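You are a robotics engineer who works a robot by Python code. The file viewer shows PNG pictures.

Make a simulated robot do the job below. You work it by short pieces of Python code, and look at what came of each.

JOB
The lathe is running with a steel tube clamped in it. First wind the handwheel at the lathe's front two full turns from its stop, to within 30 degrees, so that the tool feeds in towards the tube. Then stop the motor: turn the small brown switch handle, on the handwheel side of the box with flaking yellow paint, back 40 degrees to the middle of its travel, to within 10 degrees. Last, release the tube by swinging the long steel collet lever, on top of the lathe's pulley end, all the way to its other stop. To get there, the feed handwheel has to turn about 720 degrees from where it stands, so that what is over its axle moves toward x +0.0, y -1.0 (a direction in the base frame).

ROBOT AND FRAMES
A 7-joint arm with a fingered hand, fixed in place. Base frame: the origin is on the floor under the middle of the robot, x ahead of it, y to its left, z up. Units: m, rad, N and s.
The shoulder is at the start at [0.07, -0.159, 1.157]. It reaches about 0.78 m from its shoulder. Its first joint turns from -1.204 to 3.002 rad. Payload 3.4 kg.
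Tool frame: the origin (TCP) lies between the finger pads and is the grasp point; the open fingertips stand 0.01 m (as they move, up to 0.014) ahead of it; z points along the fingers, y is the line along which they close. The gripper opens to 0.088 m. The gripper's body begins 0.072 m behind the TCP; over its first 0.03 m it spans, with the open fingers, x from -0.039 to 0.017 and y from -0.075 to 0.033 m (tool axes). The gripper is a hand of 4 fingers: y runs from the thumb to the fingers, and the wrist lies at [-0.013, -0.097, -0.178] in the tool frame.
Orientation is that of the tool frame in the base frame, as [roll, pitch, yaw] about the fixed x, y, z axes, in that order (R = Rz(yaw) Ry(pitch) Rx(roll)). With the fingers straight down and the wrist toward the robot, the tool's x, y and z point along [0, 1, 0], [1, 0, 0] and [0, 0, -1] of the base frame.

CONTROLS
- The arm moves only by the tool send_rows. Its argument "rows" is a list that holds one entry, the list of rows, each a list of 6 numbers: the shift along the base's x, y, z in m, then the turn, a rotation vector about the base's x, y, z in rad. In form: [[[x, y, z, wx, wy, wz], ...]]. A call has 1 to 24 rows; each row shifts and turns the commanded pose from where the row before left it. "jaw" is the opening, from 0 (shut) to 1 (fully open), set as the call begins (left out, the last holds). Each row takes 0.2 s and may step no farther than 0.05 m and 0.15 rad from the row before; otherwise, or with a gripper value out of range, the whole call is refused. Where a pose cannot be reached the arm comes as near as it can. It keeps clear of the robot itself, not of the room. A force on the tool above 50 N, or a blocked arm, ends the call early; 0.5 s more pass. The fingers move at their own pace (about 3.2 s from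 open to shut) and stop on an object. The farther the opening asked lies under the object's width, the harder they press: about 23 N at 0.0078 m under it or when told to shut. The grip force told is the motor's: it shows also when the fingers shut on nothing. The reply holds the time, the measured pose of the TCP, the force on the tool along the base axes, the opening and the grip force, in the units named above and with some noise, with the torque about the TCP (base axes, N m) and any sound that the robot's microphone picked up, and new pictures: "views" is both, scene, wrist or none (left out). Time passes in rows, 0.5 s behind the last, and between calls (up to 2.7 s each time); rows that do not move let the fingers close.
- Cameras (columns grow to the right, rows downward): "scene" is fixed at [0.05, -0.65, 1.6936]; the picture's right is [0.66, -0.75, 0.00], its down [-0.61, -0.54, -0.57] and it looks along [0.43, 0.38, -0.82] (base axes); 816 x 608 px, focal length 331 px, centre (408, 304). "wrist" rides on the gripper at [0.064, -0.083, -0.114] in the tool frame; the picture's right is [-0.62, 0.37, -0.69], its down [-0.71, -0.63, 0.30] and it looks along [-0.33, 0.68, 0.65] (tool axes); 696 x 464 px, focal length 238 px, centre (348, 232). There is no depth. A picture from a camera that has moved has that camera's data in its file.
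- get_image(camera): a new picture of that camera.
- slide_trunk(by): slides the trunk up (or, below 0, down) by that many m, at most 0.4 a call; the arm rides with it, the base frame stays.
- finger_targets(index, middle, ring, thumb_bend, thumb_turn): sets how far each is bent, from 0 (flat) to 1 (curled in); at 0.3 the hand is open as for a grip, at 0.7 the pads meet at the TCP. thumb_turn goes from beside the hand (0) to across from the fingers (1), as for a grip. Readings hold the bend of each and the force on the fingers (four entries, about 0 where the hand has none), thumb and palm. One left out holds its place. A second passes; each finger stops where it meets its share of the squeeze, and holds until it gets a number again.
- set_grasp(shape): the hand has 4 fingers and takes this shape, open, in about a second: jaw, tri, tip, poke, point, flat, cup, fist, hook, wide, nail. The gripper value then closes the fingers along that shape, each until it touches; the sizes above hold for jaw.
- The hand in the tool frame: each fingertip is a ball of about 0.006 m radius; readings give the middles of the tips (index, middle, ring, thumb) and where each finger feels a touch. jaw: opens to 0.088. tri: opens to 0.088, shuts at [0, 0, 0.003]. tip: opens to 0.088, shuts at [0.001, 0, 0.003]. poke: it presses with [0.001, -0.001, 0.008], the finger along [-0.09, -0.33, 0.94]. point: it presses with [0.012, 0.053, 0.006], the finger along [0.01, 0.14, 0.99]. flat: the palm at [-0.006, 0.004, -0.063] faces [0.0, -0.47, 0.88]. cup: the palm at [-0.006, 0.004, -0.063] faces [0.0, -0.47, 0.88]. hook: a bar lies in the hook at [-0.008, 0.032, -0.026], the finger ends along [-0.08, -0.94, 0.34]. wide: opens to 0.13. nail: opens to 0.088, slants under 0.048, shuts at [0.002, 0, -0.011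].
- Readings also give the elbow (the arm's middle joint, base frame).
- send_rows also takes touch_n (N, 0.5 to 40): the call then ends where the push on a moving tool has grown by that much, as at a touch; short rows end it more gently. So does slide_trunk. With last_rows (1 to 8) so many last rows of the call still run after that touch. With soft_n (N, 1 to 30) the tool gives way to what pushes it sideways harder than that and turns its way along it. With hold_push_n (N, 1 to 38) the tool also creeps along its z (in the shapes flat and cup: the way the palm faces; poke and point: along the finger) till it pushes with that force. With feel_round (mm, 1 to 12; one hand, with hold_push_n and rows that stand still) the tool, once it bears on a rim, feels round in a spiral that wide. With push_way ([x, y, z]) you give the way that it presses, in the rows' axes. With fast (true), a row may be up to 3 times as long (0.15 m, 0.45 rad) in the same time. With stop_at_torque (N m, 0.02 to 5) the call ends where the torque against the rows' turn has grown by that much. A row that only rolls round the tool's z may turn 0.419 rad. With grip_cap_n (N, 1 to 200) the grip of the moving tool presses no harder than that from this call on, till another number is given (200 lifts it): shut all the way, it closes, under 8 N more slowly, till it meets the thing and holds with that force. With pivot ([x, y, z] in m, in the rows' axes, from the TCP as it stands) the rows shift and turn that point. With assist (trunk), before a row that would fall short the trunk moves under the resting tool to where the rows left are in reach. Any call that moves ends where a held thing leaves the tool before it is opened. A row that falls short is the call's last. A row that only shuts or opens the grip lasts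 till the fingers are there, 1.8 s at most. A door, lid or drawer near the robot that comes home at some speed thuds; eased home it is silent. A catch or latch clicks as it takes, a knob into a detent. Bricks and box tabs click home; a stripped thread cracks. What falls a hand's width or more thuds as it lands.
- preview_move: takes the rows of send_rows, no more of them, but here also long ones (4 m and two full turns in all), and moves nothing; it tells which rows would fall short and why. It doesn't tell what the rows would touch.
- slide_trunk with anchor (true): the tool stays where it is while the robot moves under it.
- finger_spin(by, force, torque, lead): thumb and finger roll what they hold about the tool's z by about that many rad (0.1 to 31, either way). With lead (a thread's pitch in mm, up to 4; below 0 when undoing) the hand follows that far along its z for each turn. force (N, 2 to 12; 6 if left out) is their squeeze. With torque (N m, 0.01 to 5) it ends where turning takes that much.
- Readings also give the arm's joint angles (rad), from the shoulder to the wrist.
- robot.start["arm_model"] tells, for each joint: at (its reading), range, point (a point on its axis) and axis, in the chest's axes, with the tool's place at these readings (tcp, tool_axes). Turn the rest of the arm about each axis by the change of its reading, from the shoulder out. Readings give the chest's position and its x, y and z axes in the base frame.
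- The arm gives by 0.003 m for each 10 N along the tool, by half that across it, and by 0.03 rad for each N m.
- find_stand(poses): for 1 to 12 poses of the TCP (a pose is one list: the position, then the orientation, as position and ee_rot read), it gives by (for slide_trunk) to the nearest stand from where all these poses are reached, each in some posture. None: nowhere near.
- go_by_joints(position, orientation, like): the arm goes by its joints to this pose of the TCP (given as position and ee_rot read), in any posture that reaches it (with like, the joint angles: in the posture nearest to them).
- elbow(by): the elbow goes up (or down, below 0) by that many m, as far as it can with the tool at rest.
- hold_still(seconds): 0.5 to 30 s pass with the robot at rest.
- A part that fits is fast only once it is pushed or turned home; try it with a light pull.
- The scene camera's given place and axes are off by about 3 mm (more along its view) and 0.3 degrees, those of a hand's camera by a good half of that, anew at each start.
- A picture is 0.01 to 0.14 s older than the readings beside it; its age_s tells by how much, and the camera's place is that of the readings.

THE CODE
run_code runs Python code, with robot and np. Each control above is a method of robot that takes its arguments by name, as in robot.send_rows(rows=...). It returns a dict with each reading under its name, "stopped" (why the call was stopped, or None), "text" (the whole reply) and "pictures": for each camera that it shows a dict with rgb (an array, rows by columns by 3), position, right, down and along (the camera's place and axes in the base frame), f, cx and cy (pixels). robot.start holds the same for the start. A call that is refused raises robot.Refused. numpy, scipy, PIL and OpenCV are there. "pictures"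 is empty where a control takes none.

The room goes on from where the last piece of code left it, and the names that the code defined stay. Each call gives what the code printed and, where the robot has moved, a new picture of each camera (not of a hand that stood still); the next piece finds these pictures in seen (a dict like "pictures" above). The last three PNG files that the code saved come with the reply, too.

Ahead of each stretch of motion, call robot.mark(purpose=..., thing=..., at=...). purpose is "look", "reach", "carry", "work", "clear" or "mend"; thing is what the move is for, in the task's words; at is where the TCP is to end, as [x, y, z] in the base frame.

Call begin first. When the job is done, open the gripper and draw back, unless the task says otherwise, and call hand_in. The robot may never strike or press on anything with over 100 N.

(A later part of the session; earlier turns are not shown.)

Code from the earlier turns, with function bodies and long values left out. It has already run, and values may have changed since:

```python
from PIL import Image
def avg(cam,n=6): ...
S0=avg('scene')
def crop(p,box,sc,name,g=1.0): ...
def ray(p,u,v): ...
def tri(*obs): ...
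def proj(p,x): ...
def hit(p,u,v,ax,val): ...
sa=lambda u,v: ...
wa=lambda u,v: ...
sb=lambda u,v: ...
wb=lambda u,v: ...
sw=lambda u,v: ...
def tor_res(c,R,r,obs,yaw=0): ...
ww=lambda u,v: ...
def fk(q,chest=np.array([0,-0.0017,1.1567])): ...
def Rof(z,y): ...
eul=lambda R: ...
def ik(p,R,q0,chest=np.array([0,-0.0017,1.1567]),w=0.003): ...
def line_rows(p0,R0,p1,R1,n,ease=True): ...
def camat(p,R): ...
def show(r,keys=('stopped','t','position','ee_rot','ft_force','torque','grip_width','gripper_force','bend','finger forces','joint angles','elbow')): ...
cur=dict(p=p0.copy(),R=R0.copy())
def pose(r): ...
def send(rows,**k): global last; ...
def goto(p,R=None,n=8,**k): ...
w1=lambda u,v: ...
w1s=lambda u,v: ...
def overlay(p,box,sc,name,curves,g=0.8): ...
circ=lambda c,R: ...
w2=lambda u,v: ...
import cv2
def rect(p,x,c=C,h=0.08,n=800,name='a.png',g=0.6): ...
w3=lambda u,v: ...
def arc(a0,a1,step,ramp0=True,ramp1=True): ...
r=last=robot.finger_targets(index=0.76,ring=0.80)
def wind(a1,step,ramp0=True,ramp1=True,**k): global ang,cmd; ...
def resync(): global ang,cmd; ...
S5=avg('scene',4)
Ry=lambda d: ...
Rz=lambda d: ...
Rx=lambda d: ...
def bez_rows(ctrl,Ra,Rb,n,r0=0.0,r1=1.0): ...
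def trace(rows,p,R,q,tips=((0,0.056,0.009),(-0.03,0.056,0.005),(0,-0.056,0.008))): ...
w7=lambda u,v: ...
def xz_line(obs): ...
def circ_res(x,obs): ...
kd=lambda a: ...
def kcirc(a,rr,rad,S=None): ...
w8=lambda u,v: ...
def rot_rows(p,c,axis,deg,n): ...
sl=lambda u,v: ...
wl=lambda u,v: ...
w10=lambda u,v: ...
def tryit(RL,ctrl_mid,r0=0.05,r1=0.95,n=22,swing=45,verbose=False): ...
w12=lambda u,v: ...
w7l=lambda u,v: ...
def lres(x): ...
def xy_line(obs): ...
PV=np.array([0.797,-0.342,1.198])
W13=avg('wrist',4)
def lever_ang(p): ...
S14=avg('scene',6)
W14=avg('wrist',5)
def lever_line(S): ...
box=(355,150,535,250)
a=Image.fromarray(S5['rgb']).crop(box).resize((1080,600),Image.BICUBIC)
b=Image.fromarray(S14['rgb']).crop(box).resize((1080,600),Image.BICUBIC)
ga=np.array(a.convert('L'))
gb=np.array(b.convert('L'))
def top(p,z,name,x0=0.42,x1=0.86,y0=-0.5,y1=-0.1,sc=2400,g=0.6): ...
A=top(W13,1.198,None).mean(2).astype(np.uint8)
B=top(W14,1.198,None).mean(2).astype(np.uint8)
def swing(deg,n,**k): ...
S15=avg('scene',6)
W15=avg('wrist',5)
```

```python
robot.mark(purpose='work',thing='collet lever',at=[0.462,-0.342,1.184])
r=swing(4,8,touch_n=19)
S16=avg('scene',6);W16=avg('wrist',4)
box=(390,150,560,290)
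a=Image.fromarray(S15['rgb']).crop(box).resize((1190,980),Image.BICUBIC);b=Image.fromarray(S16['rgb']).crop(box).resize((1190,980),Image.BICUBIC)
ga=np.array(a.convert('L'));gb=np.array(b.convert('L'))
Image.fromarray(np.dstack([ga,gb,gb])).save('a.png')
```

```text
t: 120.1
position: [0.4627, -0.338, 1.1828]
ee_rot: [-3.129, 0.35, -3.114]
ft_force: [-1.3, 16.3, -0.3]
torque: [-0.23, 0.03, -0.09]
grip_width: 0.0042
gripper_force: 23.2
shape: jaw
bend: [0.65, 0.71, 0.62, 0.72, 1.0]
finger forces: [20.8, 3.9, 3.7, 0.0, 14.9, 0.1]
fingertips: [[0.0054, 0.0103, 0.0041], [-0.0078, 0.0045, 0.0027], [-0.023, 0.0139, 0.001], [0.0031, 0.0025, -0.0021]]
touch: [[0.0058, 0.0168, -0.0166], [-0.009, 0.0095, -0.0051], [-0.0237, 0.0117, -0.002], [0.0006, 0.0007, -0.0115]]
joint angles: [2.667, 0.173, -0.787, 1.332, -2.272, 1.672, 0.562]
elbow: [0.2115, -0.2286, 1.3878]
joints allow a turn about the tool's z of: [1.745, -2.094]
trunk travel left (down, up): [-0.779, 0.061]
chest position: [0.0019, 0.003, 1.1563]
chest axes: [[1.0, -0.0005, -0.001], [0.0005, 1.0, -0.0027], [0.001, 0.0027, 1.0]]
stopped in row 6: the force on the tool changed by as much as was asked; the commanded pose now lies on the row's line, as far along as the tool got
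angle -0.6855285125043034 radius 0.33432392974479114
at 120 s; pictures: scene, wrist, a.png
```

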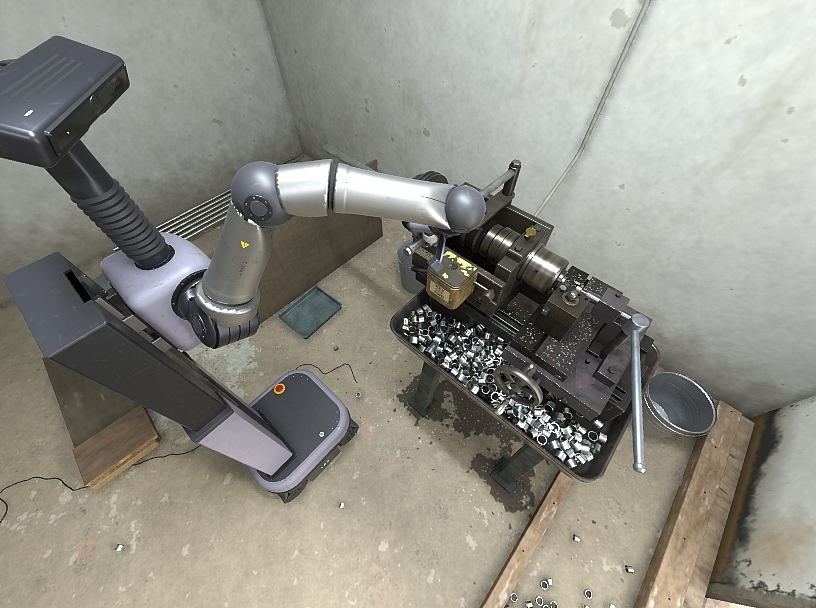

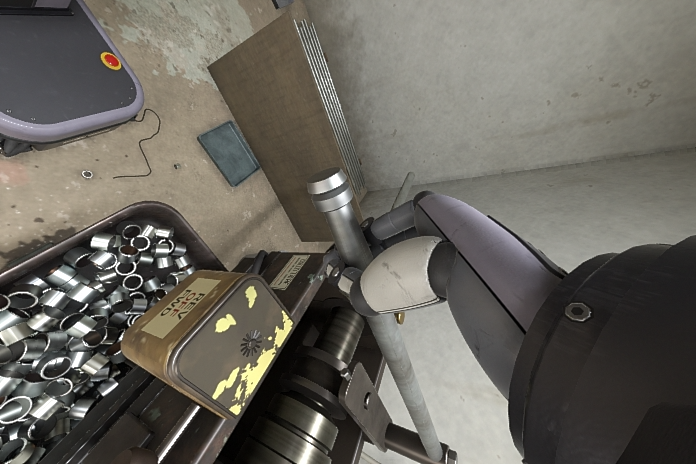

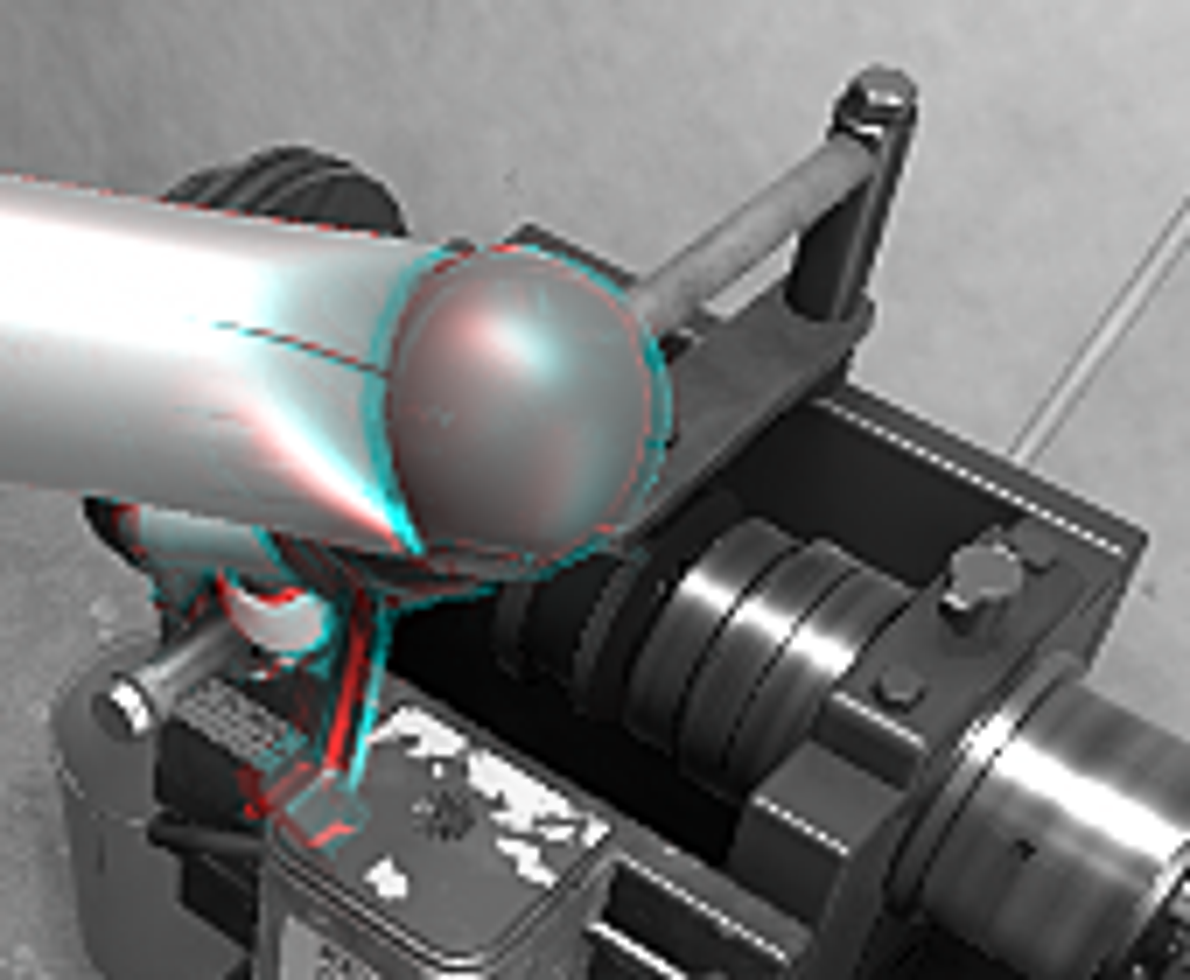

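```python
cur['p'],cur['R']=pose(last)
p=cur['p'].copy();end=np.array([0.36,-0.35,1.31])
rowsE=bez_rows([p,p+[-0.01,0.004,0.085],p+[-0.03,0,0.115],end],cur['R'],Rz(-12)@cur['R'],10,r0=0.4)
pv=robot.preview_move(rows=[rowsE])['text'];print(pv);assert 'every row' in pv
robot.mark(purpose='clear',thing='collet lever',at=[float(v) for v in end])
r=send([[0]*6],jaw=1.0);print(r['grip_width'],r['finger forces'],r['position'],r['ft_force'])
assert r['grip_width']>0.04 and sum(r['finger forces'])<1.5
r=send(rowsE);show(r)
S17=avg('scene',6);W17=avg('wrist',4)
box=(390,150,600,430)
a=Image.fromarray(S16['rgb']).crop(box).resize((840,1120),Image.BICUBIC);b=Image.fromarray(S17['rgb']).crop(box).resize((840,1120),Image.BICUBIC)
ga=np.array(a.convert('L'));gb=np.array(b.convert('L'))
Image.fromarray(np.dstack([ga,gb,gb])).save('a.png')
g0=np.array(Image.fromarray(S0['rgb']).crop(box).resize((840,1120),Image.BICUBIC).convert('L'))
Image.fromarray(np.dstack([g0,gb,gb])).save('b.png')
```

```text
every row is in reach
fingertips at the last pose, as now bent (base frame): [[0.356, -0.347, 1.305], [0.367, -0.354, 1.311], [0.382, -0.348, 1.317], [0.355, -0.355, 1.311]]
0.0881 [0.0, 0.0, 0.0, 0.1, 0.0, 0.1] [0.4615, -0.3418, 1.1816] [0.6, 0.4, -0.6]
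t: 125.3
position: [0.3567, -0.3577, 1.3094]
ee_rot: [-3.136, 0.351, 2.96]
ft_force: [-0.1, -0.2, -0.5]
torque: [0.0, 0.01, 0.01]
grip_width: 0.0881
gripper_force: 0.0
shape: jaw
bend: [0.3, 0.3, 0.31, 0.33, 0.97]
finger forces: [0.0, 0.1, 0.0, 0.0, 0.0, 0.1]
fingertips: [[0.0052, 0.0485, 0.002], [-0.0094, 0.0501, 0.0029], [-0.0224, 0.0496, 0.0004], [-0.0001, -0.0496, 0.0012]]
joint angles: [2.962, 0.058, -1.023, 1.337, -2.323, 1.897, 0.777]
elbow: [0.1332, -0.198, 1.426]
joints allow a turn about the tool's z of: [1.222, -0.349]
trunk travel left (down, up): [-0.779, 0.061]
chest position: [0.0007, -0.0014, 1.1555]
chest axes: [[1.0, 0.0, -0.0001], [0.0, 1.0, 0.0012], [0.0001, -0.0012, 1.0]]
at 125 s; pictures: scene, wrist, a.png, b.png
```

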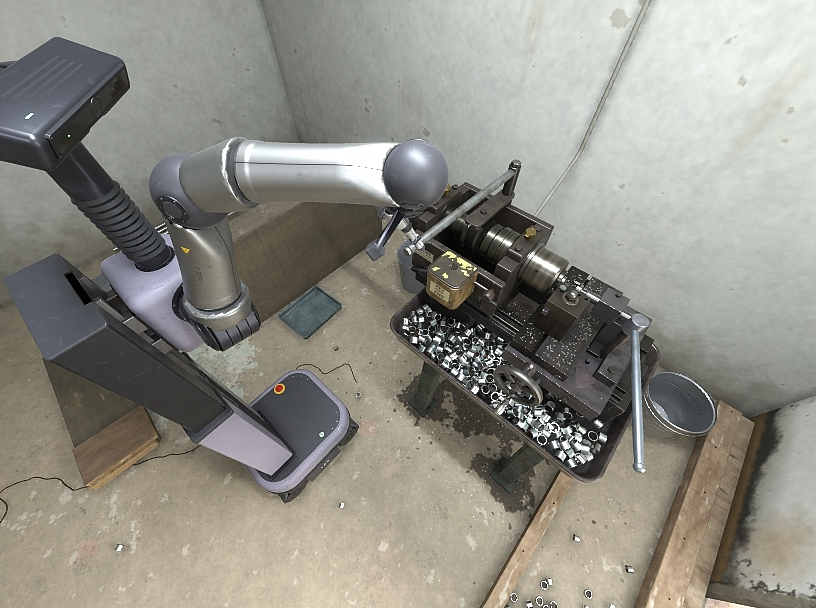

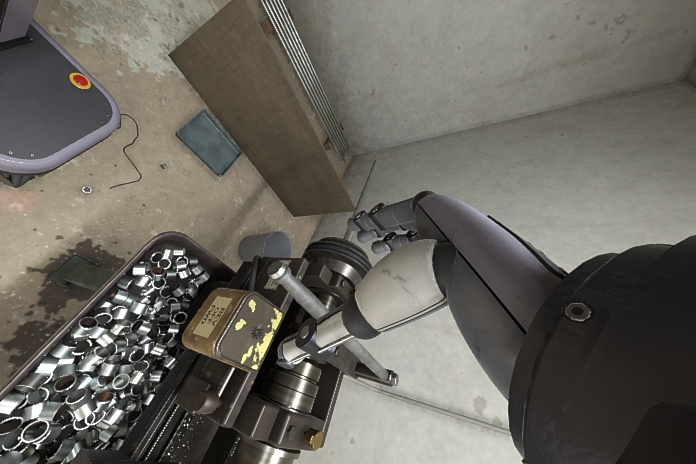

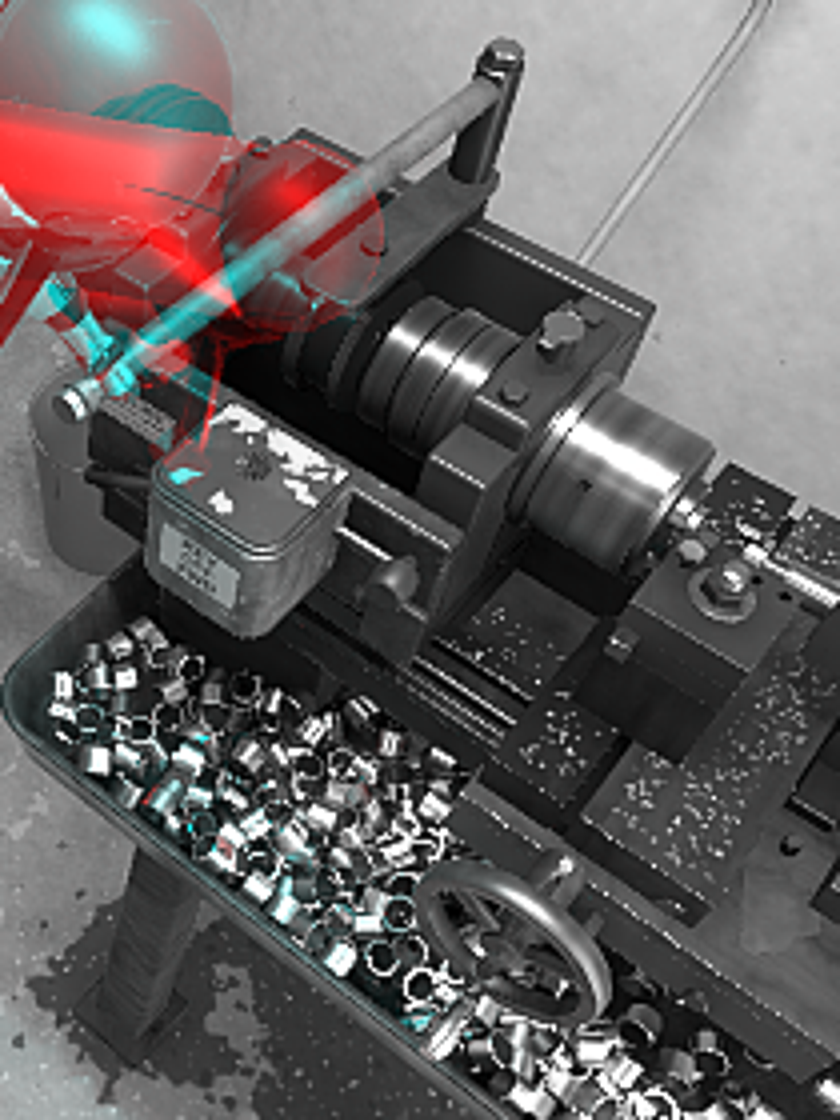

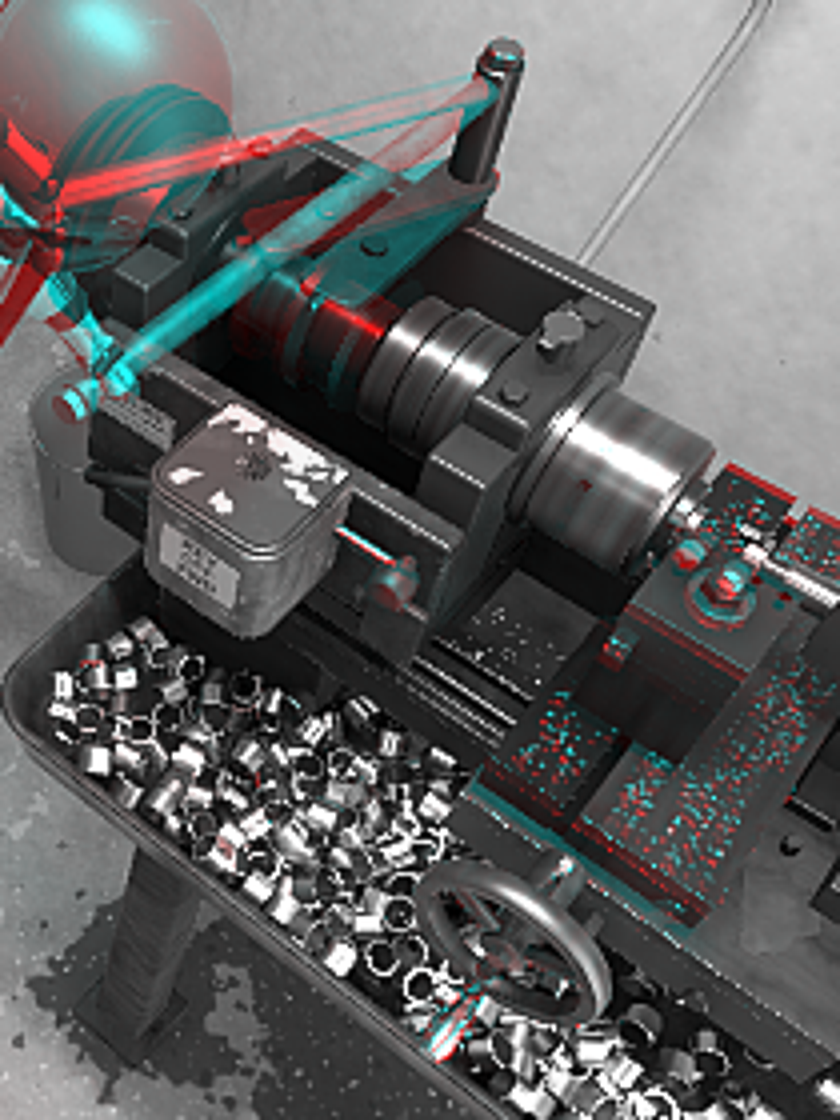

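Request:
hand_in()

```text
Handed in.
```

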